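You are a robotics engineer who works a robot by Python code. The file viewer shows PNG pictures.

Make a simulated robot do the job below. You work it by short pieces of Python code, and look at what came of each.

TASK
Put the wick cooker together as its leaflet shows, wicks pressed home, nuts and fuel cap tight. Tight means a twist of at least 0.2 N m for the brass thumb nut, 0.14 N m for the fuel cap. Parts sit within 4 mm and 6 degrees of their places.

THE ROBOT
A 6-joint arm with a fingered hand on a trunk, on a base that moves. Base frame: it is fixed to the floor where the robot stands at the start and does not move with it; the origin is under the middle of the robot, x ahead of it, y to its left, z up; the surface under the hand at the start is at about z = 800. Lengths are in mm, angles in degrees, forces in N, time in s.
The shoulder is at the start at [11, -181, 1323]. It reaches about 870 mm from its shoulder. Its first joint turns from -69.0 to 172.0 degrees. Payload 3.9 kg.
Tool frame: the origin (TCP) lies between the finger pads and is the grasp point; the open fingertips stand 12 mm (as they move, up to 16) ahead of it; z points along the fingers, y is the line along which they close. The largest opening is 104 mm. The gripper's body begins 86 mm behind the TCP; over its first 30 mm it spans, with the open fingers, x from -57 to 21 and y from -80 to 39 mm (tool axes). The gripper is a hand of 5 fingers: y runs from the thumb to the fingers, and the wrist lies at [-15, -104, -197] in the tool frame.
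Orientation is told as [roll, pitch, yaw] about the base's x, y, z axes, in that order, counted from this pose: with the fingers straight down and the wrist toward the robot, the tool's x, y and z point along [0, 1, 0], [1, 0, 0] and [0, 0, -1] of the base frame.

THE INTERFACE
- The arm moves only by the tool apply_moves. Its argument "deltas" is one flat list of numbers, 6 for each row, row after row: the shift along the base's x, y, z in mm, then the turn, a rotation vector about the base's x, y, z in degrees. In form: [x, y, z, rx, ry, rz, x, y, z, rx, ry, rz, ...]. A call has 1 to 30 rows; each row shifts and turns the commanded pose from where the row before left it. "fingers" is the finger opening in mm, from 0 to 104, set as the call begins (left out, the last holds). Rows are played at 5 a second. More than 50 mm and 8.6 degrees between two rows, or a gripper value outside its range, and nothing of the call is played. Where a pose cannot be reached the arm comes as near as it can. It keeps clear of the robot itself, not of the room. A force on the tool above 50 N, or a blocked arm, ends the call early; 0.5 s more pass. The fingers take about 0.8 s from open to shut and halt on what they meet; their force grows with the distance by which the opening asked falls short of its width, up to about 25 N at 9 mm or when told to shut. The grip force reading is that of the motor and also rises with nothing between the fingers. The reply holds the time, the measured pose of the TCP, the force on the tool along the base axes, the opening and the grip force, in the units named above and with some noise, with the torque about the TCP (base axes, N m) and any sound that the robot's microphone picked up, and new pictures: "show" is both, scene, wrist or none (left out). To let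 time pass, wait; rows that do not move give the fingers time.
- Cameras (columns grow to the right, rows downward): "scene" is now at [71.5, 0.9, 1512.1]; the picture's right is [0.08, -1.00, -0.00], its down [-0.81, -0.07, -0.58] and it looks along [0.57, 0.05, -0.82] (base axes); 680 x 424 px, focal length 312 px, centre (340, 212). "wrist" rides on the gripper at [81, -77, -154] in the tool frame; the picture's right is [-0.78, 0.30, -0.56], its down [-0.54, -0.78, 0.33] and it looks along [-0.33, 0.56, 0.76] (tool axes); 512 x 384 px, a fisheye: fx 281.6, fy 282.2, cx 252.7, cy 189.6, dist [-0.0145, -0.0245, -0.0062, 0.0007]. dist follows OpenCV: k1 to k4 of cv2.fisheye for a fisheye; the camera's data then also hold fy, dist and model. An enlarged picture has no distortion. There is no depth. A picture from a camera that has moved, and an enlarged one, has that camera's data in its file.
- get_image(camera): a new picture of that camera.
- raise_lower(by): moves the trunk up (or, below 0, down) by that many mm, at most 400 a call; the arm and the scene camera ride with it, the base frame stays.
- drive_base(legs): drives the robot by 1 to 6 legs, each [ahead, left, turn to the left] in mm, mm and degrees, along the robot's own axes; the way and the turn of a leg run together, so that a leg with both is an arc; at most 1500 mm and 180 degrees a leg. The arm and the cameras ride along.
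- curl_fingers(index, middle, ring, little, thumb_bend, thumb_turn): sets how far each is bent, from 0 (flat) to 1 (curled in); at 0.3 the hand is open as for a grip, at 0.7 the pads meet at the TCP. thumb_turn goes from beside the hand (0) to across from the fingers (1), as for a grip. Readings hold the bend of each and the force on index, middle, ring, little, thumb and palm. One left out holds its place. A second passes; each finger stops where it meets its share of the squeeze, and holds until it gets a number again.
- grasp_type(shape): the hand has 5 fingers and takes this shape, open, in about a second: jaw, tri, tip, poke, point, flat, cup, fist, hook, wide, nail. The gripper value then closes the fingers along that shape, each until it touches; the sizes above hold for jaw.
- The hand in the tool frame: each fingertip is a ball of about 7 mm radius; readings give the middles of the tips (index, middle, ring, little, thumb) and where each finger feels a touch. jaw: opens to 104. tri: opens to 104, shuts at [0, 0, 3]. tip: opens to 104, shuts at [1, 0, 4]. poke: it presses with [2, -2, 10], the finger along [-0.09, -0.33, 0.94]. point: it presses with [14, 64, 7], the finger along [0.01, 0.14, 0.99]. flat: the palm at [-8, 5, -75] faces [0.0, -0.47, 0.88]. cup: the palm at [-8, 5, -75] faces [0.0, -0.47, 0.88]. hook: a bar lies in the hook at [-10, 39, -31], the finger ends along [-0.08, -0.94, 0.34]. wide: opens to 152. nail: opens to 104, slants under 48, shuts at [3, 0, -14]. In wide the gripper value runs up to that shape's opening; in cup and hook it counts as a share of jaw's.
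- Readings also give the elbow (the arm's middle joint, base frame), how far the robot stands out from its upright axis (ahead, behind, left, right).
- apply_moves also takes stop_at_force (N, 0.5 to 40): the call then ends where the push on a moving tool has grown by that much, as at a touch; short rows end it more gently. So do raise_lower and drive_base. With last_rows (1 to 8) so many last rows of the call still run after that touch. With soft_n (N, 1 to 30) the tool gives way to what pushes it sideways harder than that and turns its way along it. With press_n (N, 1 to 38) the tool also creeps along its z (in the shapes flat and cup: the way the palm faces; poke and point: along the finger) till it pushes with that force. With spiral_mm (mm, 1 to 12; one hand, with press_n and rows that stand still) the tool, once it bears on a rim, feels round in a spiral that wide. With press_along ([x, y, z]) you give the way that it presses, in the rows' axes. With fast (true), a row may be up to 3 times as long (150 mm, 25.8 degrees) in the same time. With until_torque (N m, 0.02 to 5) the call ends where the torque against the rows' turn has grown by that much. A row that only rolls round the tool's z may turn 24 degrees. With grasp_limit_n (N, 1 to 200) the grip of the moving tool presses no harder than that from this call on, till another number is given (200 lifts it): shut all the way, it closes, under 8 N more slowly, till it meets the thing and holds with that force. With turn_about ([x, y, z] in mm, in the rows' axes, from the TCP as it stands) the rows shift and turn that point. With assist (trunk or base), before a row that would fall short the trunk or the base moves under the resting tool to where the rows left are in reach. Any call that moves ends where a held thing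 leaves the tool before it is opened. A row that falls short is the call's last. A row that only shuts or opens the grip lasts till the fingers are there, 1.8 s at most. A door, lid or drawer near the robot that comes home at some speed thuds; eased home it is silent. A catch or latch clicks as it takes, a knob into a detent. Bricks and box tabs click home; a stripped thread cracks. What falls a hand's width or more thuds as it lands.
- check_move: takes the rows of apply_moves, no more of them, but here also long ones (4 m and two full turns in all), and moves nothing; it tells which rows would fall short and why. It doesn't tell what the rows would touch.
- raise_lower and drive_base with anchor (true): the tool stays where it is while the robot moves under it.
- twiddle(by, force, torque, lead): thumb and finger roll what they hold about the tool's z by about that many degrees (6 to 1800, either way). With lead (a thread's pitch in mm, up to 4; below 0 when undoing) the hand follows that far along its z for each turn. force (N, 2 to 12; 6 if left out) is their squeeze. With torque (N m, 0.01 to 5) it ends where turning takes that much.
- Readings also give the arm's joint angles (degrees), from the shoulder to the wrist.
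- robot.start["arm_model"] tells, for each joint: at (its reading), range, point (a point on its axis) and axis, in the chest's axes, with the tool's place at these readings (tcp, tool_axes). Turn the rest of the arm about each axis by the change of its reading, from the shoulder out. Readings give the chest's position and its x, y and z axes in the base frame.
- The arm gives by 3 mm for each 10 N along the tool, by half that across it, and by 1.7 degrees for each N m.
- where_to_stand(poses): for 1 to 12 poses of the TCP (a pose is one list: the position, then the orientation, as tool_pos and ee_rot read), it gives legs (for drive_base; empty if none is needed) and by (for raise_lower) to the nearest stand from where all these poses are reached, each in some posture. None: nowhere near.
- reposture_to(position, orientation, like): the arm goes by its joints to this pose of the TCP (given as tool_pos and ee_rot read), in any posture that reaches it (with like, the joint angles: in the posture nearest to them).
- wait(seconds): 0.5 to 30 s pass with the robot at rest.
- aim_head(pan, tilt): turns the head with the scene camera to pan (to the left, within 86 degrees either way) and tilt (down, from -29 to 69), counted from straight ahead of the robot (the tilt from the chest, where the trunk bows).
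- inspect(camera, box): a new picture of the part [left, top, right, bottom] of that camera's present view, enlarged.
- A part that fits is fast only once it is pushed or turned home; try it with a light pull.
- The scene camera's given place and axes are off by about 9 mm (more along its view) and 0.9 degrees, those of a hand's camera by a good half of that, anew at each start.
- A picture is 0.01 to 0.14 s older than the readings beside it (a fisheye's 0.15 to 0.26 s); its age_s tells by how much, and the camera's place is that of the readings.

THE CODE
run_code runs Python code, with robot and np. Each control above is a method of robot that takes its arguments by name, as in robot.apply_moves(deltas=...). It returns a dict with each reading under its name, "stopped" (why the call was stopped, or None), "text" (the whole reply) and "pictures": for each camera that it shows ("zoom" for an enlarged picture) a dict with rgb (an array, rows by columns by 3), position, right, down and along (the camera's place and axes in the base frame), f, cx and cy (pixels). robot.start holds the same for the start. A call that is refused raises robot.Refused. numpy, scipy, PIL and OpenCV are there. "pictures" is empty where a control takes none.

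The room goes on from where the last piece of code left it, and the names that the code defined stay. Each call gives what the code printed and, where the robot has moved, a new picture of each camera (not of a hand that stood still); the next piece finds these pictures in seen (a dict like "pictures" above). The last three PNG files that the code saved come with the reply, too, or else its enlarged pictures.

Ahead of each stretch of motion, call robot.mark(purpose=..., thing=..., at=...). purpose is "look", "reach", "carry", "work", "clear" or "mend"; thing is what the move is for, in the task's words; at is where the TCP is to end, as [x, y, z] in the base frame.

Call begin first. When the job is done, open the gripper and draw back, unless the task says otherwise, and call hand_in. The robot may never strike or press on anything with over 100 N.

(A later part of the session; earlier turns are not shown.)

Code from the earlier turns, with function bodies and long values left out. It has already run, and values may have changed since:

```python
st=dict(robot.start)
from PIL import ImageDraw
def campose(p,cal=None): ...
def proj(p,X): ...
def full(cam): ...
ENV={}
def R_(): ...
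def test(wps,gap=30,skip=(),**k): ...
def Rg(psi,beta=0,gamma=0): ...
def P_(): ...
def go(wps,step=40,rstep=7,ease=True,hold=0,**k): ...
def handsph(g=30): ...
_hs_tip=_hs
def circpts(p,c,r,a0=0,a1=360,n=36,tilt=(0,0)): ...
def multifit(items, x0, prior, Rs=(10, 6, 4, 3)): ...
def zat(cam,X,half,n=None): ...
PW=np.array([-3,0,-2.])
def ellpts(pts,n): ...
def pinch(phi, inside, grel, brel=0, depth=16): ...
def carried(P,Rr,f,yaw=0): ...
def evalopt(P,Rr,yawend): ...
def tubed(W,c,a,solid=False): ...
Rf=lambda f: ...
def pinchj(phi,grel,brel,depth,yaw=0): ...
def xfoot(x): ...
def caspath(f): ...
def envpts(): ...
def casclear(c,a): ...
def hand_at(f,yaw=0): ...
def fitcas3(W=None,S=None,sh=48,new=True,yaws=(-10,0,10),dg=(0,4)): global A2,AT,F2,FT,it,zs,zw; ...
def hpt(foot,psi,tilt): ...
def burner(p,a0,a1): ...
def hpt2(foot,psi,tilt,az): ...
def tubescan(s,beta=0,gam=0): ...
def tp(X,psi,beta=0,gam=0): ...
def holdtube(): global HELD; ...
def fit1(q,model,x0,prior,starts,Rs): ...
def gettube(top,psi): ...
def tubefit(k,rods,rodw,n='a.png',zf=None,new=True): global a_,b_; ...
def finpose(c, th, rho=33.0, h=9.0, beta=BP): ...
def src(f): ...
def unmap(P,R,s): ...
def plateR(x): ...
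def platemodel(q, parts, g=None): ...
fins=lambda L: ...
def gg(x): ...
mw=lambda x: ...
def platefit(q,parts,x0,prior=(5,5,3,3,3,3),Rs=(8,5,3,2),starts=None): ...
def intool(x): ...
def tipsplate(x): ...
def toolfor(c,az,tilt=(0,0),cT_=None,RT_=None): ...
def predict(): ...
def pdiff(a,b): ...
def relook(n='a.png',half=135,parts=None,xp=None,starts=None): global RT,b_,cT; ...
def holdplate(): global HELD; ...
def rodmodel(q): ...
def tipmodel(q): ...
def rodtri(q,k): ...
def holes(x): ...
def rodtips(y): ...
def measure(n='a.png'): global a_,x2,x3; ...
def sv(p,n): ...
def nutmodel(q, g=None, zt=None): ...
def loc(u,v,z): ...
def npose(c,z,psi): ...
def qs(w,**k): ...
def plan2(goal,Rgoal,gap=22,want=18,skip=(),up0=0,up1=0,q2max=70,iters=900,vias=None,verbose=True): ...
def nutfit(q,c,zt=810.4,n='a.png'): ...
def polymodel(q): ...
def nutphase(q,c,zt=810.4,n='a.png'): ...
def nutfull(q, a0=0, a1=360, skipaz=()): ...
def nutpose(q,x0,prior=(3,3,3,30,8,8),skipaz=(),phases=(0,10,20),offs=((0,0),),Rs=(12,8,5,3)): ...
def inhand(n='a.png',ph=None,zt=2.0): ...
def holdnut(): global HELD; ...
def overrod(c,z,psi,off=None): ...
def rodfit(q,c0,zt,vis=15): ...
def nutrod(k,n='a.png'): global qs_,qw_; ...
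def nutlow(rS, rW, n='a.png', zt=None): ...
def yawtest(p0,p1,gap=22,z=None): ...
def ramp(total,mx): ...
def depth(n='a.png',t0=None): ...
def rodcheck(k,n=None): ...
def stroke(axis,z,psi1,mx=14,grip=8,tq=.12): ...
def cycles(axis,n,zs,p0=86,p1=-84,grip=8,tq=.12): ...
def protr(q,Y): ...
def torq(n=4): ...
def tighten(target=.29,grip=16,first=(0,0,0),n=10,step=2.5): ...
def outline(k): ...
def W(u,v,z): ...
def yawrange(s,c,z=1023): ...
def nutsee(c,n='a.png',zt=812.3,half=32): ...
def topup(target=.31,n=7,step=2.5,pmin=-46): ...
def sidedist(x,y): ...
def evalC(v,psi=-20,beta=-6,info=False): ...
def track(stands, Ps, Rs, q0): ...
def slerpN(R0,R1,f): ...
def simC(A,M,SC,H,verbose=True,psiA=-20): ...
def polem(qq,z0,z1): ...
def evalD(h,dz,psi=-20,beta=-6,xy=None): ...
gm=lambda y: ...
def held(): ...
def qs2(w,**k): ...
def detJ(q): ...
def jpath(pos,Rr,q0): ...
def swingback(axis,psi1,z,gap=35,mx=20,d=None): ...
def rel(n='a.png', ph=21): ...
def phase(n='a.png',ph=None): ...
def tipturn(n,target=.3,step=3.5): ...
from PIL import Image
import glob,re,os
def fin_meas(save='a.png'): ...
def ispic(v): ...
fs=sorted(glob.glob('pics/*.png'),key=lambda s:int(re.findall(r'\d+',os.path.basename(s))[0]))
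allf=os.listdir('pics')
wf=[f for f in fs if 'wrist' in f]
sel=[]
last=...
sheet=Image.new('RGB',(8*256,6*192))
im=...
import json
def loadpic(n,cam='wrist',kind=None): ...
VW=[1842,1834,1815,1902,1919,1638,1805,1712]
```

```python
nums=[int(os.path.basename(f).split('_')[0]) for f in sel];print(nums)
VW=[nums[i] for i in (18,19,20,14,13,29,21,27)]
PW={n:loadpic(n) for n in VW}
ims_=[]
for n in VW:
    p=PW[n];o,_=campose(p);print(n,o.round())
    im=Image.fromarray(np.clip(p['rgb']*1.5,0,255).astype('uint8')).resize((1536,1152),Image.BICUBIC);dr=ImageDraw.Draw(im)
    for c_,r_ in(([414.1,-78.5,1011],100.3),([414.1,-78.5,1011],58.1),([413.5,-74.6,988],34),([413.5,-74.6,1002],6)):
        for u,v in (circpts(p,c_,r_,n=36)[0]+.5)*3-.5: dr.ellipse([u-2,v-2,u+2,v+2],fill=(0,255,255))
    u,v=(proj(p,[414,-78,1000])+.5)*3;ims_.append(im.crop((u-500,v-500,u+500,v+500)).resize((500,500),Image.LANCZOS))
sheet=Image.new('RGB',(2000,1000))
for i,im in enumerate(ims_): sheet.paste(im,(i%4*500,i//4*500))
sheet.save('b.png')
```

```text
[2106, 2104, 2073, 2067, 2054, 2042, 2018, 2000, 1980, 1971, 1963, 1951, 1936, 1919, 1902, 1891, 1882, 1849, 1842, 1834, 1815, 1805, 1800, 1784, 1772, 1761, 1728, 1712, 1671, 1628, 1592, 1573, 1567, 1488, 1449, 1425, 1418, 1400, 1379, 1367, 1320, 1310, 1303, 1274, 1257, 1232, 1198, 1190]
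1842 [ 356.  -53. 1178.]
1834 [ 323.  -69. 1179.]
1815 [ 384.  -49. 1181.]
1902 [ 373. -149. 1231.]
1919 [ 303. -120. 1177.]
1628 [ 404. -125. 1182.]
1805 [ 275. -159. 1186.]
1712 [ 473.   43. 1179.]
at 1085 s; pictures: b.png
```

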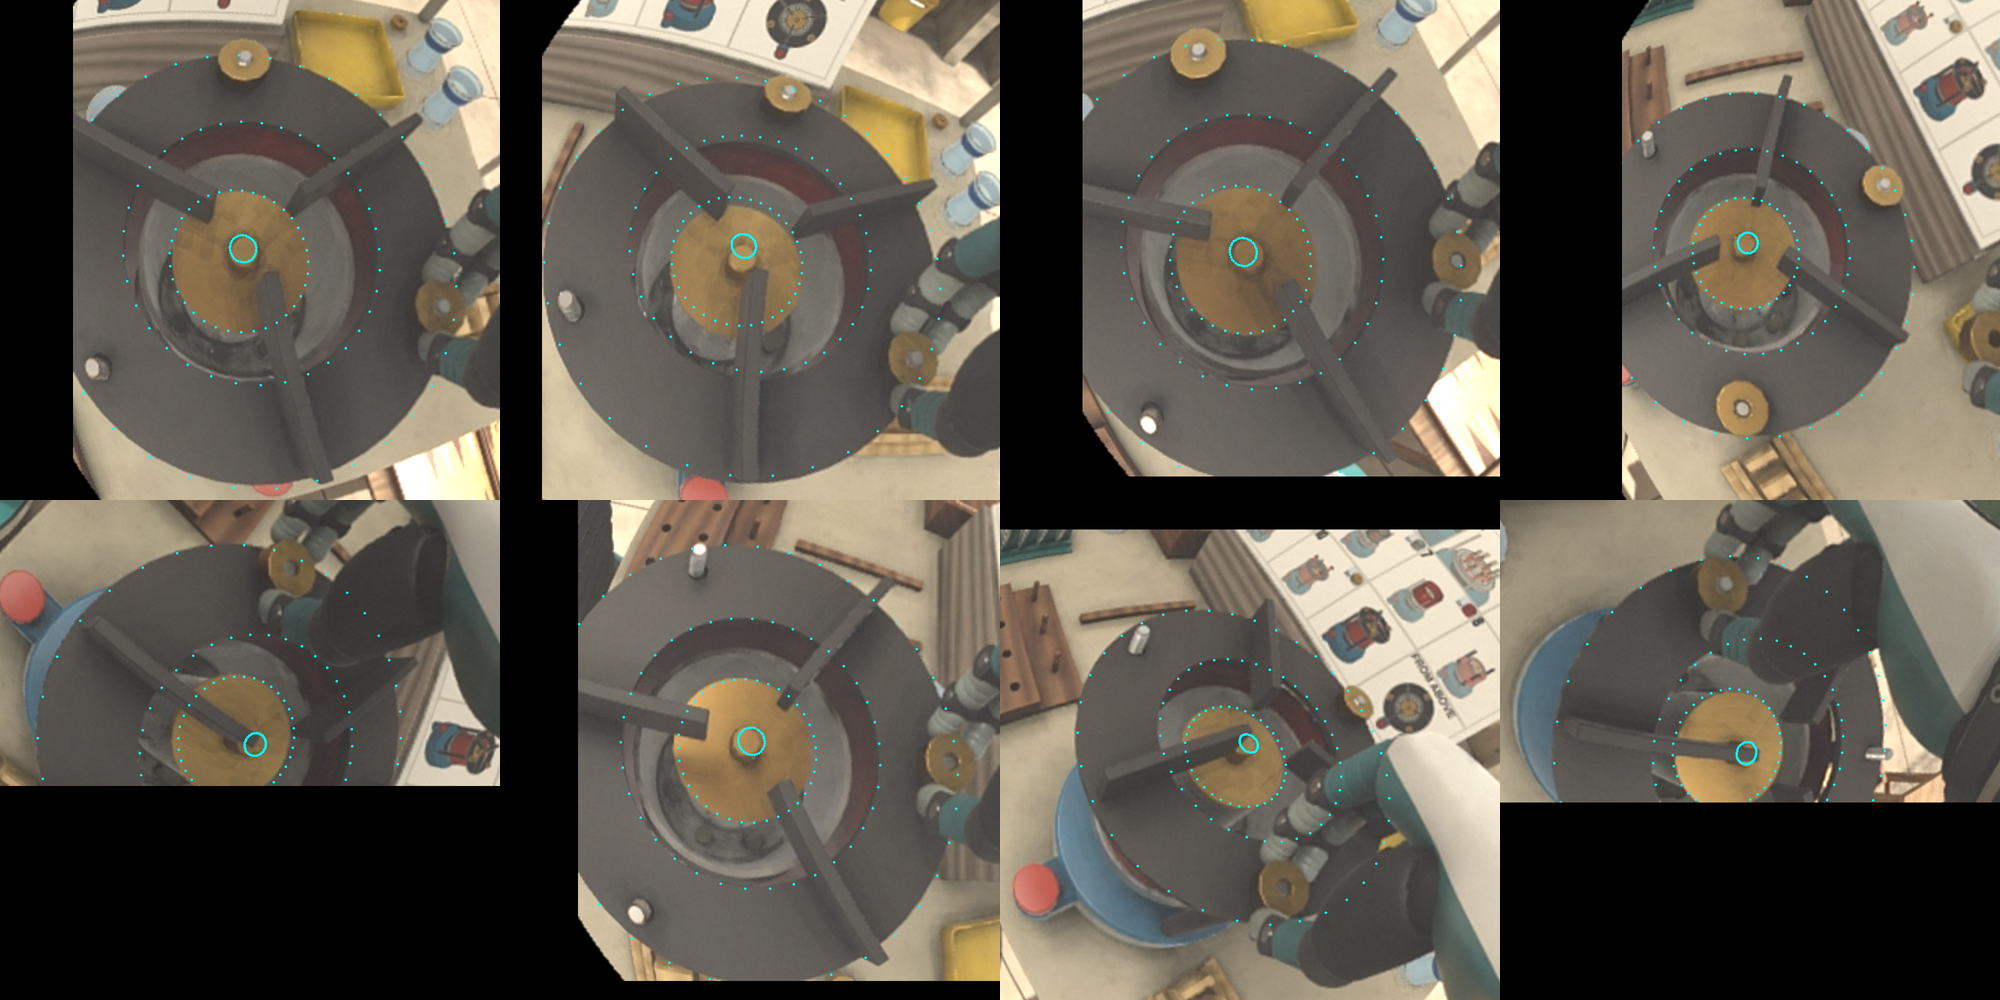

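View /workdir/runs/start0/b.png

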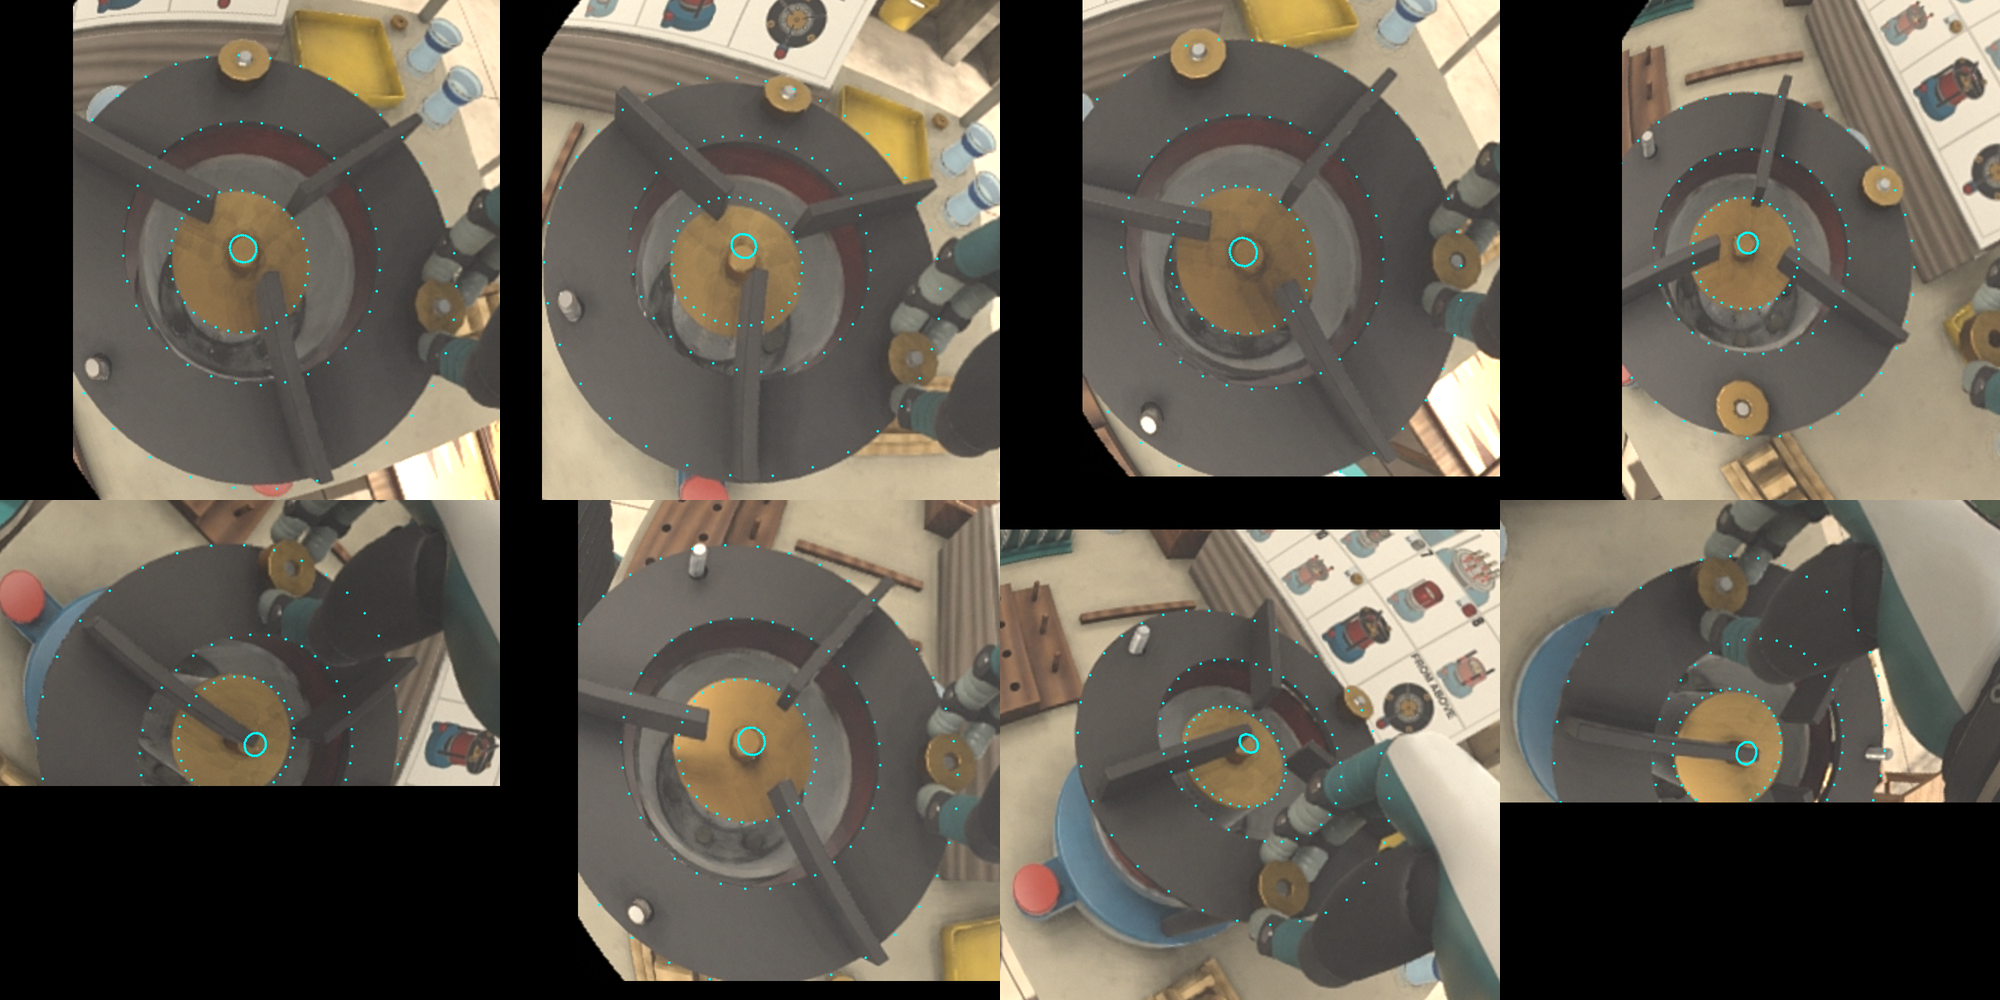

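```python
def up(p,s=3):
    d=dict(p);d['rgb']=np.asarray(Image.fromarray(p['rgb']).resize((p['rgb'].shape[1]*s,p['rgb'].shape[0]*s),Image.BICUBIC));d['f']=p['f']*s;d['fy']=p['fy']*s;d['cx']=(p['cx']+.5)*s-.5;d['cy']=(p['cy']+.5)*s-.5;return d
def cset(p,c,r,az):
    t=np.radians(az);f_=lambda t:np.array(c)+r*np.c_[np.cos(t),np.sin(t),0*t];uv=proj(p,f_(t));tg=proj(p,f_(t+.01))-uv;nn=np.c_[tg[:,1],-tg[:,0]];return uv,nn/np.linalg.norm(nn,axis=1)[:,None]
def pick(p,c,r,sil=0,col=None,finaz=(70,190,310),w=14):
    o,_=campose(p);az=np.arange(0,360,3.);t=np.radians(az);n=np.c_[np.cos(t),np.sin(t)];Q=np.array(c[:2])+r*n
    uv,nn=cset(p,c,r,az);H,W_=p['rgb'].shape[:2];ok=(uv[:,0]>25)&(uv[:,0]<W_-25)&(uv[:,1]>25)&(uv[:,1]<H-25)
    if sil: ok&=sil*((o[:2]-Q)*n).sum(1)<0
    for a in finaz: ok&=np.abs((az-a+180)%360-180)>w
    if col is not None:
        ui=cset(p,c,r*.88,az)[0].round().astype(int);uo=cset(p,c,r*1.12,az)[0].round().astype(int)
        g=lambda u:p['rgb'][u[:,1].clip(0,H-1),u[:,0].clip(0,W_-1)].astype(float);gi,go_=g(ui),g(uo)
        ok&=(gi[:,0]/(gi[:,2]+1)>1.6)&(go_[:,0]/(go_[:,2]+1)<1.3)
    return az[ok]
cat=lambda L:tuple(np.concatenate(z) for z in zip(*L))
RES={};its=[]
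for n in VW:
    p=up(PW[n]);c0=[414.1,-78.5,1011]
    ao=pick(p,c0,100.3,1,w=8);ai=pick(p,c0,58.1,0,w=16)
    mp=lambda x,p=p,ao=ao,ai=ai:cat([cset(p,x[:3],100.0,ao),cset(p,x[:3],58.0,ai)])
    xp,ep=multifit([(p,mp)],c0,(4,4,3),(14,9,6,4))
    d0=xp+[-.6,3.5,-23];ad=pick(p,d0,34,0,col=1,finaz=())
    md=lambda x,p=p,ad=ad,z=d0[2]:cset(p,[x[0],x[1],z],x[2],ad)
    xd,ed=multifit([(p,md)],[d0[0],d0[1],34],(4,4,1),(12,8,5,3))
    o,_=campose(p);v=(np.r_[xd[:2],d0[2]]-o);v=v[:2]/v[2]
    RES[n]=(xd[:2]-xp[:2],v);print(n,xp.round(1),round(ep,2),'disc',(xd[:2]-xp[:2]).round(2).tolist(),round(xd[2],2),round(ed,2),len(ad),'slope',v.round(2).tolist())
A=[];b_=[]
for n,(d,v) in RES.items():
    A+=[[1,0,-v[0]],[0,1,-v[1]]];b_+=list(d)
s=np.linalg.lstsq(np.array(A),np.array(b_),rcond=None)[0];print('offset to plate, dz',s.round(2).tolist(),'res',(np.array(A)@s-b_).round(1).tolist())
```

```text
1842 [ 415.7  -78.  1009.5] 0.74 disc [-2.16, 2.32] 34.24 0.66 94 slope [-0.3, 0.12]
1834 [ 410.9  -78.4 1009.9] 0.72 disc [-2.07, 2.33] 34.23 0.61 102 slope [-0.45, 0.04]
1815 [ 414.6  -79.8 1010.1] 0.83 disc [-2.37, 2.51] 34.17 0.63 89 slope [-0.15, 0.14]
1902 [ 413.3  -76.9 1010.6] 0.58 disc [-2.25, 2.77] 34.27 0.34 91 slope [-0.16, -0.31]
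1919 [ 413.2  -77.8 1009.1] 1.04 disc [-1.82, 2.12] 34.4 0.4 77 slope [-0.56, -0.23]
1628 [ 413.7  -77.7 1010. ] 0.7 disc [-2.61, 2.94] 34.17 0.63 94 slope [-0.04, -0.26]
1805 [ 413.2  -76.9 1010.1] 0.87 disc [-1.75, 2.89] 34.26 0.34 106 slope [-0.68, -0.42]
1712 [ 414.2  -77.9 1009.8] 0.99 disc [-2.86, 1.65] 34.25 0.34 70 slope [0.32, 0.62]
offset to plate, dz [-2.51, 2.4, 1.1] res [-0.0, -0.0, 0.0, 0.0, 0.0, -0.3, -0.1, -0.0, -0.1, 0.5, 0.1, -0.3, -0.0, -0.0, -0.0, 0.1]
at 1085 s; pictures: none, as the robot has not moved
```

```python
sel2=[];last=None
for f in wf:
    k=int(os.path.basename(f).split('_')[0])
    if not 600<k<1200: continue
    a_=np.asarray(Image.open(f).convert('L').resize((64,48)),float);a_=(a_-a_.mean())/a_.std()
    if last is None or np.abs(a_-last).mean()>.35: sel2.append(f);last=a_
print(len(sel2));sel2=sel2[:64]
sheet=Image.new('RGB',(8*256,8*192))
for i,f in enumerate(sel2):
    im=Image.open(f).convert('RGB').resize((256,192));im=Image.fromarray(np.clip(np.asarray(im)*1.4,0,255).astype('uint8'));ImageDraw.Draw(im).text((4,4),os.path.basename(f).split('_')[0],fill=(255,255,0));sheet.paste(im,(i%8*256,i//8*192))
sheet.save('a.png');print([os.path.basename(f).split('_')[0] for f in sel2])
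```

```text
42
['602', '616', '620', '633', '640', '665', '669', '696', '710', '730', '746', '760', '779', '786', '803', '810', '822', '828', '837', '853', '860', '872', '896', '915', '926', '943', '946', '953', '977', '992', '1017', '1034', '1050', '1057', '1106', '1118', '1134', '1141', '1148', '1173', '1186', '1194']
at 1085 s; pictures: none, as the robot has not moved
```

View /workdir/runs/start0/a.png

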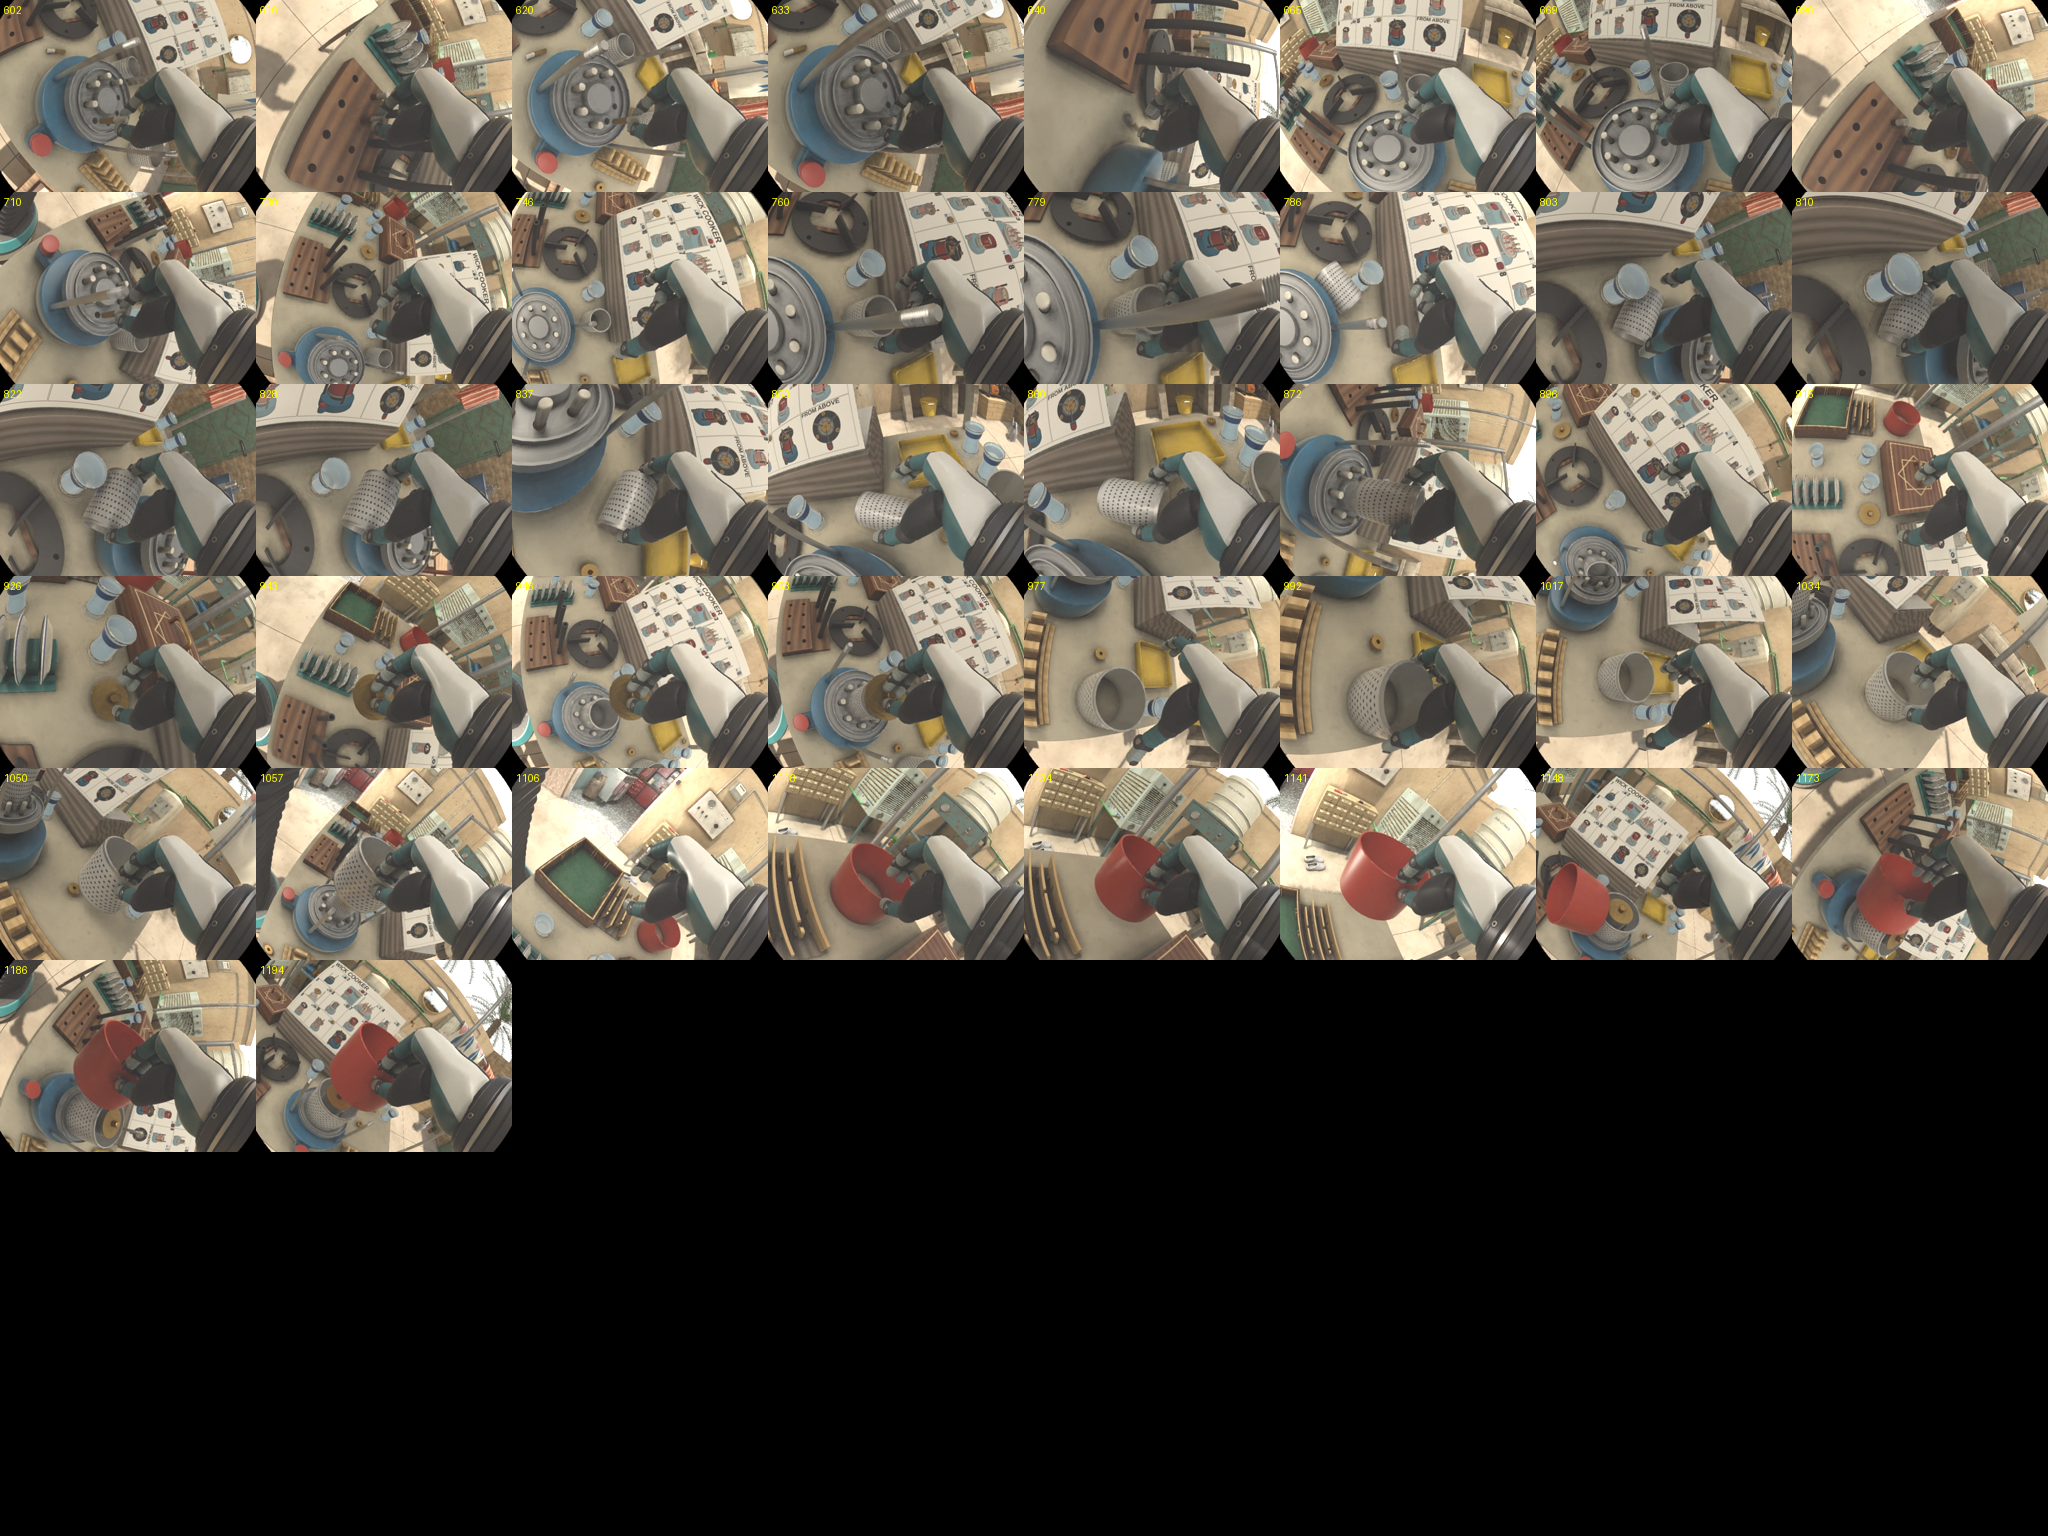

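```python
zf=[f for f in fs if 'zoom' in f and 872<int(os.path.basename(f).split('_')[0])<975];print(len(zf))
n_=len(zf);cols=8;rows_=(n_+cols-1)//cols
sheet=Image.new('RGB',(cols*256,rows_*220))
for i,f in enumerate(zf):
    im=Image.open(f).convert('RGB');im.thumbnail((256,220));im=Image.fromarray(np.clip(np.asarray(im)*1.4,0,255).astype('uint8'));ImageDraw.Draw(im).text((4,4),os.path.basename(f).split('_')[0],fill=(255,255,0));sheet.paste(im,(i%cols*256,i//cols*220))
sheet.save('a.png');print([os.path.basename(f).split('_')[0] for f in zf])
```

```text
34
['873', '875', '876', '880', '882', '887', '889', '892', '897', '899', '901', '904', '906', '908', '910', '912', '916', '918', '921', '923', '927', '931', '934', '936', '939', '942', '947', '949', '954', '956', '961', '963', '967', '969']
at 1085 s; pictures: none, as the robot has not moved
```

View /workdir/runs/start0/a.png

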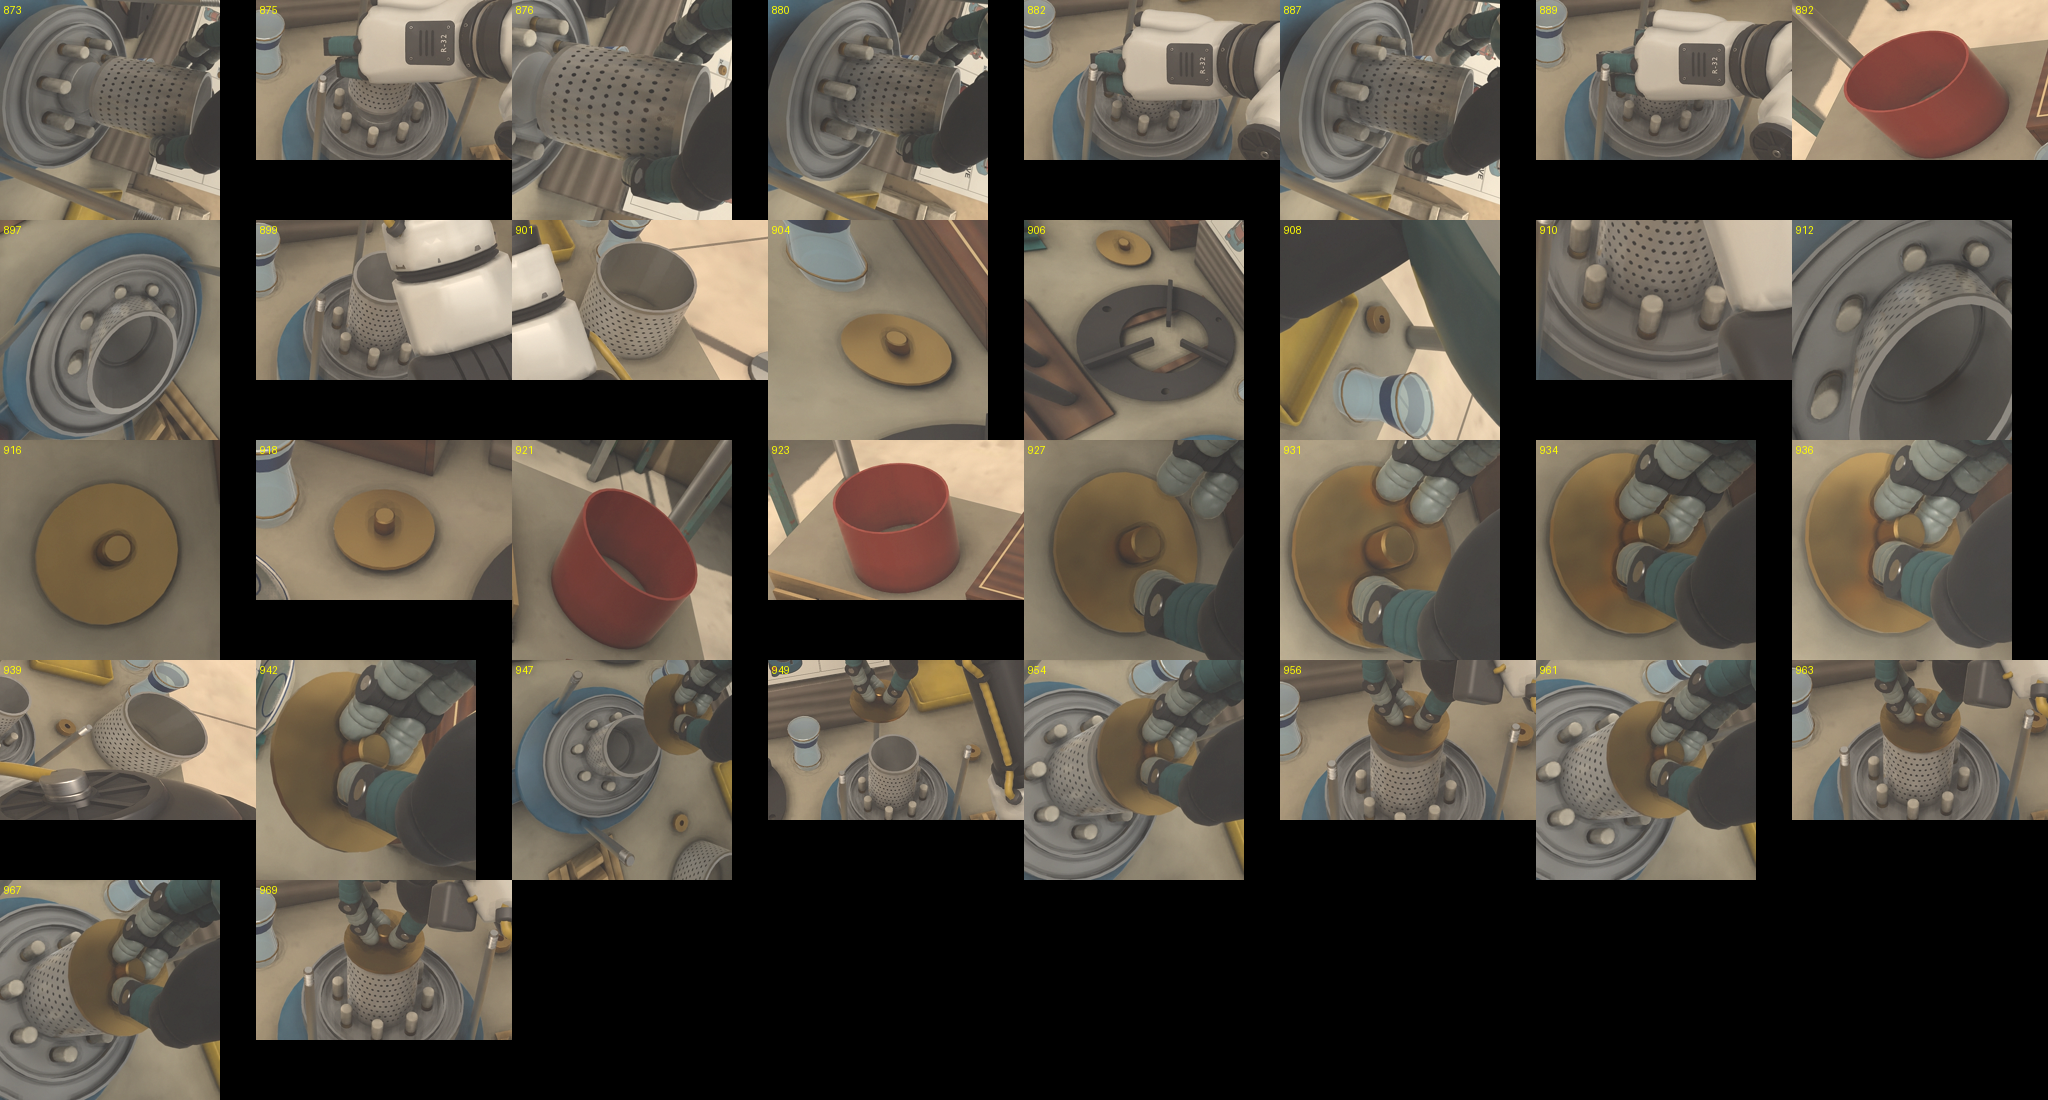

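```python
print(np.round(handsph(104),0).tolist())
p=full('wrist');im=Image.fromarray(np.clip(p['rgb']*1.5,0,255).astype('uint8')).resize((1536,1152),Image.BICUBIC);dr=ImageDraw.Draw(im);o,_=campose(p)
for h in handsph(104)[:-6]:
    X=P_()+R_()@h[:3];u,v=(proj(p,X)+.5)*3;r_=3*282*h[3]/np.linalg.norm(X-o);dr.ellipse([u-r_,v-r_,u+r_,v+r_],outline=(255,255,0))
im.save('a.png')
q=zat('scene',P_()+R_()@[0,-20,-50],50);sv(q,'b.png')
```

```text
[[0.0, 60.0, 4.0, 8.0], [1.0, 61.0, -1.0, 8.0], [1.0, 62.0, -5.0, 8.0], [2.0, 64.0, -9.0, 8.0], [3.0, 61.0, -16.0, 8.0], [3.0, 58.0, -22.0, 9.0], [4.0, 55.0, -29.0, 9.0], [6.0, 46.0, -43.0, 10.0], [8.0, 37.0, -56.0, 10.0], [10.0, 28.0, -70.0, 11.0], [-10.0, 28.0, -75.0, 11.0], [-10.0, 27.0, -63.0, 10.0], [-10.0, 27.0, -52.0, 10.0], [-10.0, 26.0, -40.0, 9.0], [-10.0, 18.0, -40.0, 9.0], [-9.0, 10.0, -40.0, 8.0], [-9.0, 2.0, -40.0, 8.0], [-29.0, 26.0, -77.0, 11.0], [-28.0, 25.0, -66.0, 10.0], [-28.0, 23.0, -55.0, 10.0], [-27.0, 22.0, -44.0, 9.0], [-27.0, 14.0, -45.0, 9.0], [-26.0, 7.0, -45.0, 8.0], [-26.0, -1.0, -46.0, 8.0], [-47.0, 20.0, -78.0, 11.0], [-45.0, 18.0, -69.0, 10.0], [-44.0, 16.0, -61.0, 10.0], [-42.0, 14.0, -52.0, 9.0], [-41.0, 8.0, -53.0, 9.0], [-39.0, 2.0, -53.0, 8.0], [-38.0, -4.0, -54.0, 8.0], [0.0, -60.0, 3.0, 9.0], [0.0, -60.0, -1.0, 9.0], [0.0, -61.0, -4.0, 10.0], [0.0, -62.0, -8.0, 10.0], [0.0, -58.0, -19.0, 12.0], [0.0, -54.0, -29.0, 13.0], [0.0, -50.0, -40.0, 15.0], [0.0, -45.0, -53.0, 16.0], [0.0, -40.0, -67.0, 16.0], [0.0, -35.0, -80.0, 17.0], [6.0, 15.0, -88.0, 17.0], [6.0, 2.0, -94.0, 17.0], [6.0, -10.0, -100.0, 17.0], [6.0, -22.0, -106.0, 17.0], [6.0, -35.0, -112.0, 17.0], [-10.0, 15.0, -88.0, 17.0], [-10.0, 2.0, -94.0, 17.0], [-10.0, -10.0, -100.0, 17.0], [-10.0, -22.0, -106.0, 17.0], [-10.0, -35.0, -112.0,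 17.0], [-26.0, 15.0, -88.0, 17.0], [-26.0, 2.0, -94.0, 17.0], [-26.0, -10.0, -100.0, 17.0], [-26.0, -22.0, -106.0, 17.0], [-26.0, -35.0, -112.0, 17.0], [-41.0, 15.0, -88.0, 17.0], [-41.0, 2.0, -94.0, 17.0], [-41.0, -10.0, -100.0, 17.0], [-41.0, -22.0, -106.0, 17.0], [-41.0, -35.0, -112.0, 17.0], [-15.0, -58.0, -135.0, 36.0], [-15.0, -78.0, -163.0, 45.0], [-15.0, -104.0, -197.0, 52.0], [81.0, -77.0, -154.0, 28.0], [70.0, -88.0, -175.0, 25.0], [40.0, -95.0, -185.0, 22.0]]
at 1085 s; pictures: a.png, b.png
```

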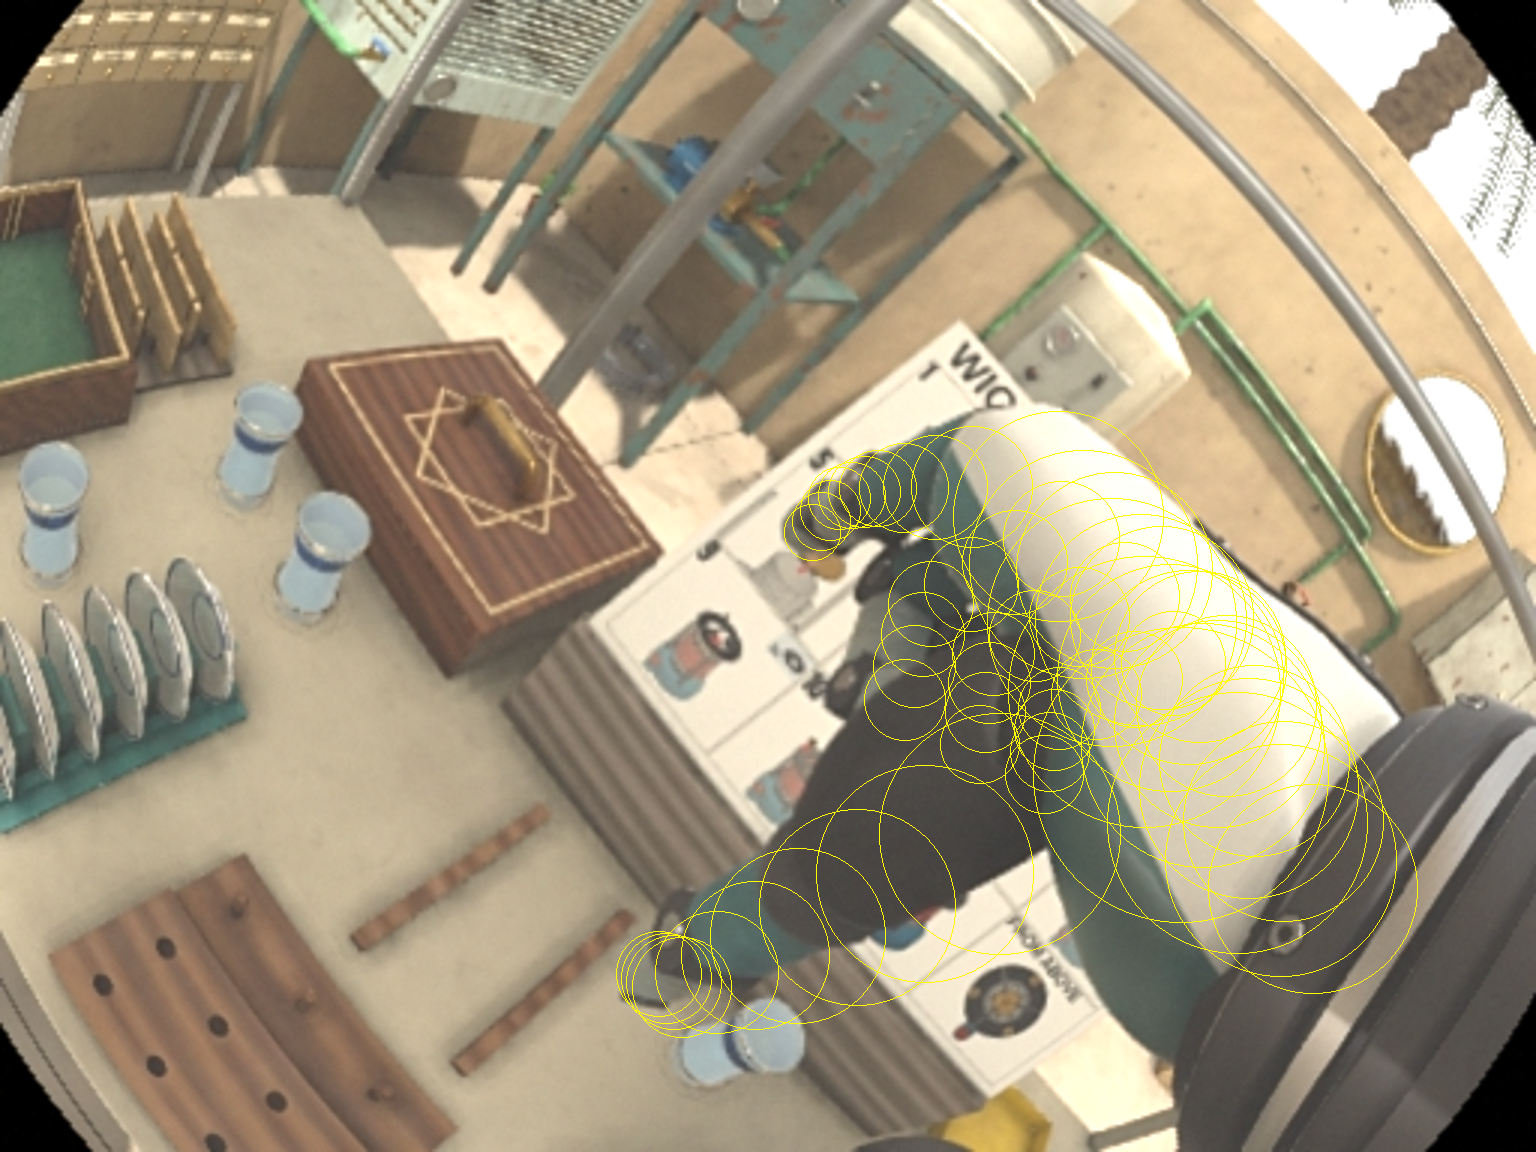

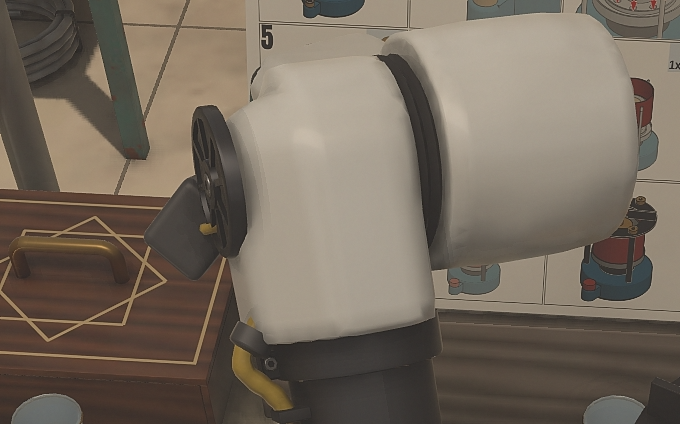

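```python
cc2=np.array([410.7,-78.6])   # from the two nuts as the wrist camera last saw them
a_=np.array([385.3,-161.4]);b_=np.array([352.4,-15.]);mid=(a_+b_)/2;d_=(b_-a_)/np.linalg.norm(b_-a_);cc2=mid+43.2*np.array([d_[1],-d_[0]]);print(cc2)
U=lambda a:np.array([np.cos(np.radians(a)),np.sin(np.radians(a))])
for k_ in('inner','knob','outer','casing','plate','rodB','rodL','rodR','tubeB','tubeL','tubeR','nutB','nutR'): ENV.pop(k_,None)
for i,a in enumerate((72.7,192.7,312.7)): ENV[f'fin{i}']=(cc2+58.5*U(a),(38,2.5,a),1036)
for n,a in(('B',12.7),('L',132.7),('R',252.7)): ENV['nut'+n]=(cc2+86.3*U(a),13.5,1026)
for i,a in enumerate(range(0,360,20)): ENV[f'pl{i}']=(cc2+79*U(a),21.5,1011)
ENV['disc']=(cc2+[-2.6,3.1],34,989)
def _hs_open(g=104):
    H=_hs_tip(104);S=[]
    pts=np.array([(0,-58.4,1.7,7.5),(0,-60,-12,10),(0,-46,-38,12),(0,-18,-80,20)],float)
    for a,b in zip(pts[:-1],pts[1:]):
        for t in np.linspace(0,1,4,endpoint=False): S.append(a*(1-t)+b*t)
    H=H.copy();H[10:31,2]+=8
    return np.r_[H[:31],S,H[41:]]
_hs=_hs_open
TH=np.array([-.3,-58.4,1.7]);KN=cc2+[-2.6,3.1]
def thpose(X,psi,tilt,beta=0): 
    R=Rg(psi,beta,-tilt);return (np.array(X,float)-R@TH,R)
for psi in(-45,-30,-15,0):
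  for tilt in (30,36):
    X=np.r_[KN+17*U(131),999.5]
    w=[thpose(X+[-20,30,75],psi*.8+8,tilt),thpose(X+[0,0,50],psi,tilt),thpose(X,psi,tilt)]
    print(psi,tilt,end=' ');test(w,gap=104,skip=('disc',))
```

```text
[411.  -78.7]
-45 30 15 rows; every row is in reach ; clear [(10, 'fin0', 'hand31'), (12, 'fin1', 'hand31'), (14, 'fin2', 'hand0'), (24, 'pl7', 'hand35')] q [ 14.   8.   0.  92. -58. -89.  72.]
-45 36 15 rows; would fall short: row 3, 4, 5, 6, 7, 8, 9, 10, 11, 12, 13, 14, 15 (row 3: the arm would meet the robot's body; short by 21.0 mm and 6.0 degrees; another posture of the arm reaches the last pose; with assist the robot looks for a place from which the rows are in reach) ; clear [(10, 'fin0', 'hand31'), (12, 'fin1', 'hand31'), (17, 'pl6', 'hand36'), (23, 'pl7', 'hand35')] q [ 12.   6.   0.  90. -65. -86.  75.]
-30 30 13 rows; every row is in reach ; clear [(10, 'fin0', 'hand31'), (11, 'fin1', 'hand39'), (12, 'fin1', 'hand32'), (15, 'fin2', 'hand16')] q [  8.  11.   0. 100. -50. -78.  65.]
-30 36 13 rows; every row is in reach ; clear [(10, 'fin0', 'hand31'), (12, 'fin1', 'hand32'), (17, 'pl7', 'hand36'), (22, 'fin1', 'hand31')] q [  6.   9.   0.  99. -58. -74.  69.]
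-15 30 11 rows; every row is in reach ; clear [(9, 'fin1', 'hand39'), (10, 'fin0', 'hand31'), (10, 'fin1', 'hand36'), (18, 'fin2', 'hand16')] q [  3.  15.   0. 106. -39. -68.  58.]
-15 36 11 rows; every row is in reach ; clear [(10, 'fin0', 'hand31'), (11, 'fin1', 'hand36'), (11, 'fin1', 'hand38'), (17, 'pl7', 'hand36')] q [  0.  14.   0. 105. -47. -63.  63.]
0 30 10 rows; every row is in reach ; clear [(7, 'fin1', 'hand39'), (8, 'fin1', 'hand36'), (10, 'fin0', 'hand31'), (19, 'fin1', 'hand31')] q [ -3.  22.   0. 111. -26. -59.  52.]
0 36 10 rows; every row is in reach ; clear [(7, 'fin1', 'hand39'), (8, 'fin1', 'hand36'), (10, 'fin0', 'hand31'), (18, 'fin1', 'hand31')] q [ -6.  21.   0. 110. -34. -52.  58.]
at 1085 s; pictures: scene, wrist
```

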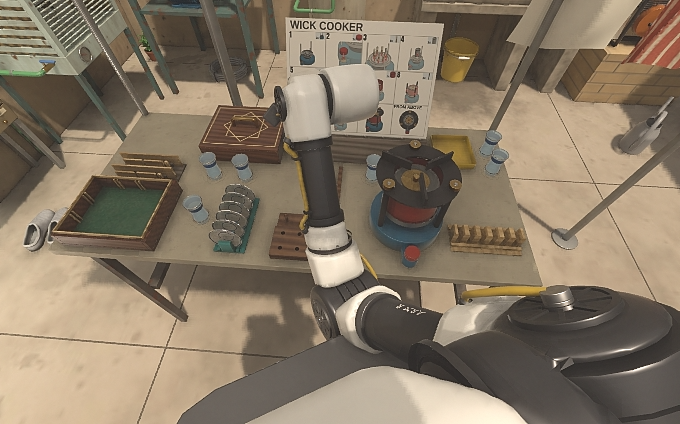

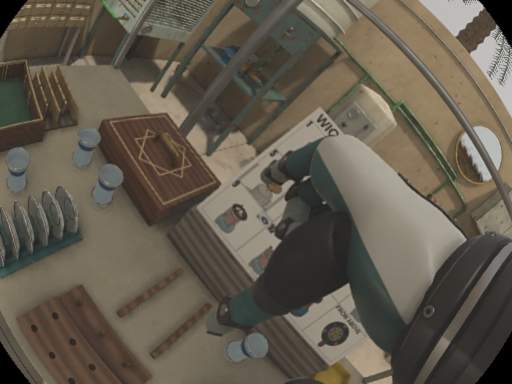

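```python
PSI,TL=-30,36
X=np.r_[KN+20*U(131),1045]
w=[thpose(X+[-25,45,45],-12,32),thpose(X,PSI,TL)]
ok,cl=test(w,gap=104,skip=('disc',));qs2(w)
if ok and cl>=9:
    robot.mark(purpose='mend',thing='spreader',at=[float(v) for v in w[-1][0]])
    go(w,hold=1)
    q=zat('wrist',[*KN,995],70);sv(q,'a.png')
    q2=zat('scene',[*KN,1010],40);sv(q2,'b.png')
    print((P_()+R_()@np.array(st['fingertips'][4])).round(1),st['fingertips'])
```

```text
12 rows; every row is in reach ; clear [(14, 'fin0', 'hand31'), (15, 'fin1', 'hand31'), (38, 'fin2', 'hand31'), (40, 'nutL', 'hand35')] q [  9.   9.   0. 104. -56. -78.  61.]
[ 372.  167. 1150.] [ -0. -21.  37.] [27, -10, 0, 117, -8, -86, -4] 0.0 211 164
[ 378.  139. 1149.] [ -0. -22.  31.] [25, -9, 0, 119, -12, -84, -1] 0.0 207 145
[ 384.  112. 1147.] [ -0. -24.  24.] [22, -7, 0, 121, -17, -82, 4] 0.0 204 127
[ 390.   86. 1144.] [ -0. -25.  18.] [20, -6, 0, 122, -21, -80, 9] 0.0 200 110
[ 396.   61. 1141.] [ -0. -27.  12.] [18, -4, 0, 122, -26, -78, 14] 0.0 197 94
[ 402.   37. 1137.] [ -0. -28.   5.] [16, -3, 0, 121, -31, -77, 20] 0.0 191 81
[ 408.   13. 1132.] [ -0. -30.  -1.] [14, -1, 0, 120, -36, -76, 27] 0.0 181 70
[ 414.  -10. 1126.] [ -0. -31.  -8.] [13, 2, 0, 118, -41, -76, 34] 0.0 169 61
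[ 420.  -33. 1120.] [  0. -32. -14.] [12, 4, 0, 116, -45, -76, 41] 0.0 155 54
[ 426.  -54. 1107.] [  0. -34. -21.] [10, 6, 0, 112, -50, -77, 49] 0.0 136 45
[ 432.  -74. 1090.] [  0. -35. -27.] [10, 8, 0, 107, -54, -78, 57] 0.0 110 23
[ 435.  -83. 1081.] [  0. -36. -30.] [10, 8, 0, 104, -56, -79, 61] 0.0 95 14
every row is in reach
fingertips at the last pose, as now bent (base frame): [[477.0, -109.0, 1113.0], [405.0, -77.0, 1118.0], [390.0, -87.0, 1122.0], [380.0, -95.0, 1126.0], [395.0, -62.0, 1044.0]]
t 1088.2 pos [436.6, -83.7, 1081.3] rot [-0.3, -35.8, -29.5] F [0.1, -0.2, 0.0] M [0.03, 0.02, 0.0] gap 103.9 ff [0.1, 0.0, 0.0, 0.0, 0.1, 0.0]  
[ 395.6  -61.  1045.5] [[-0.4, 58.0, 1.9], [-9.6, -2.9, -47.8], [-24.6, -7.3, -55.4], [-37.0, -7.6, -62.3], [-0.3, -58.4, 1.7]]
at 1088 s; pictures: scene, wrist, a.png, b.png
```

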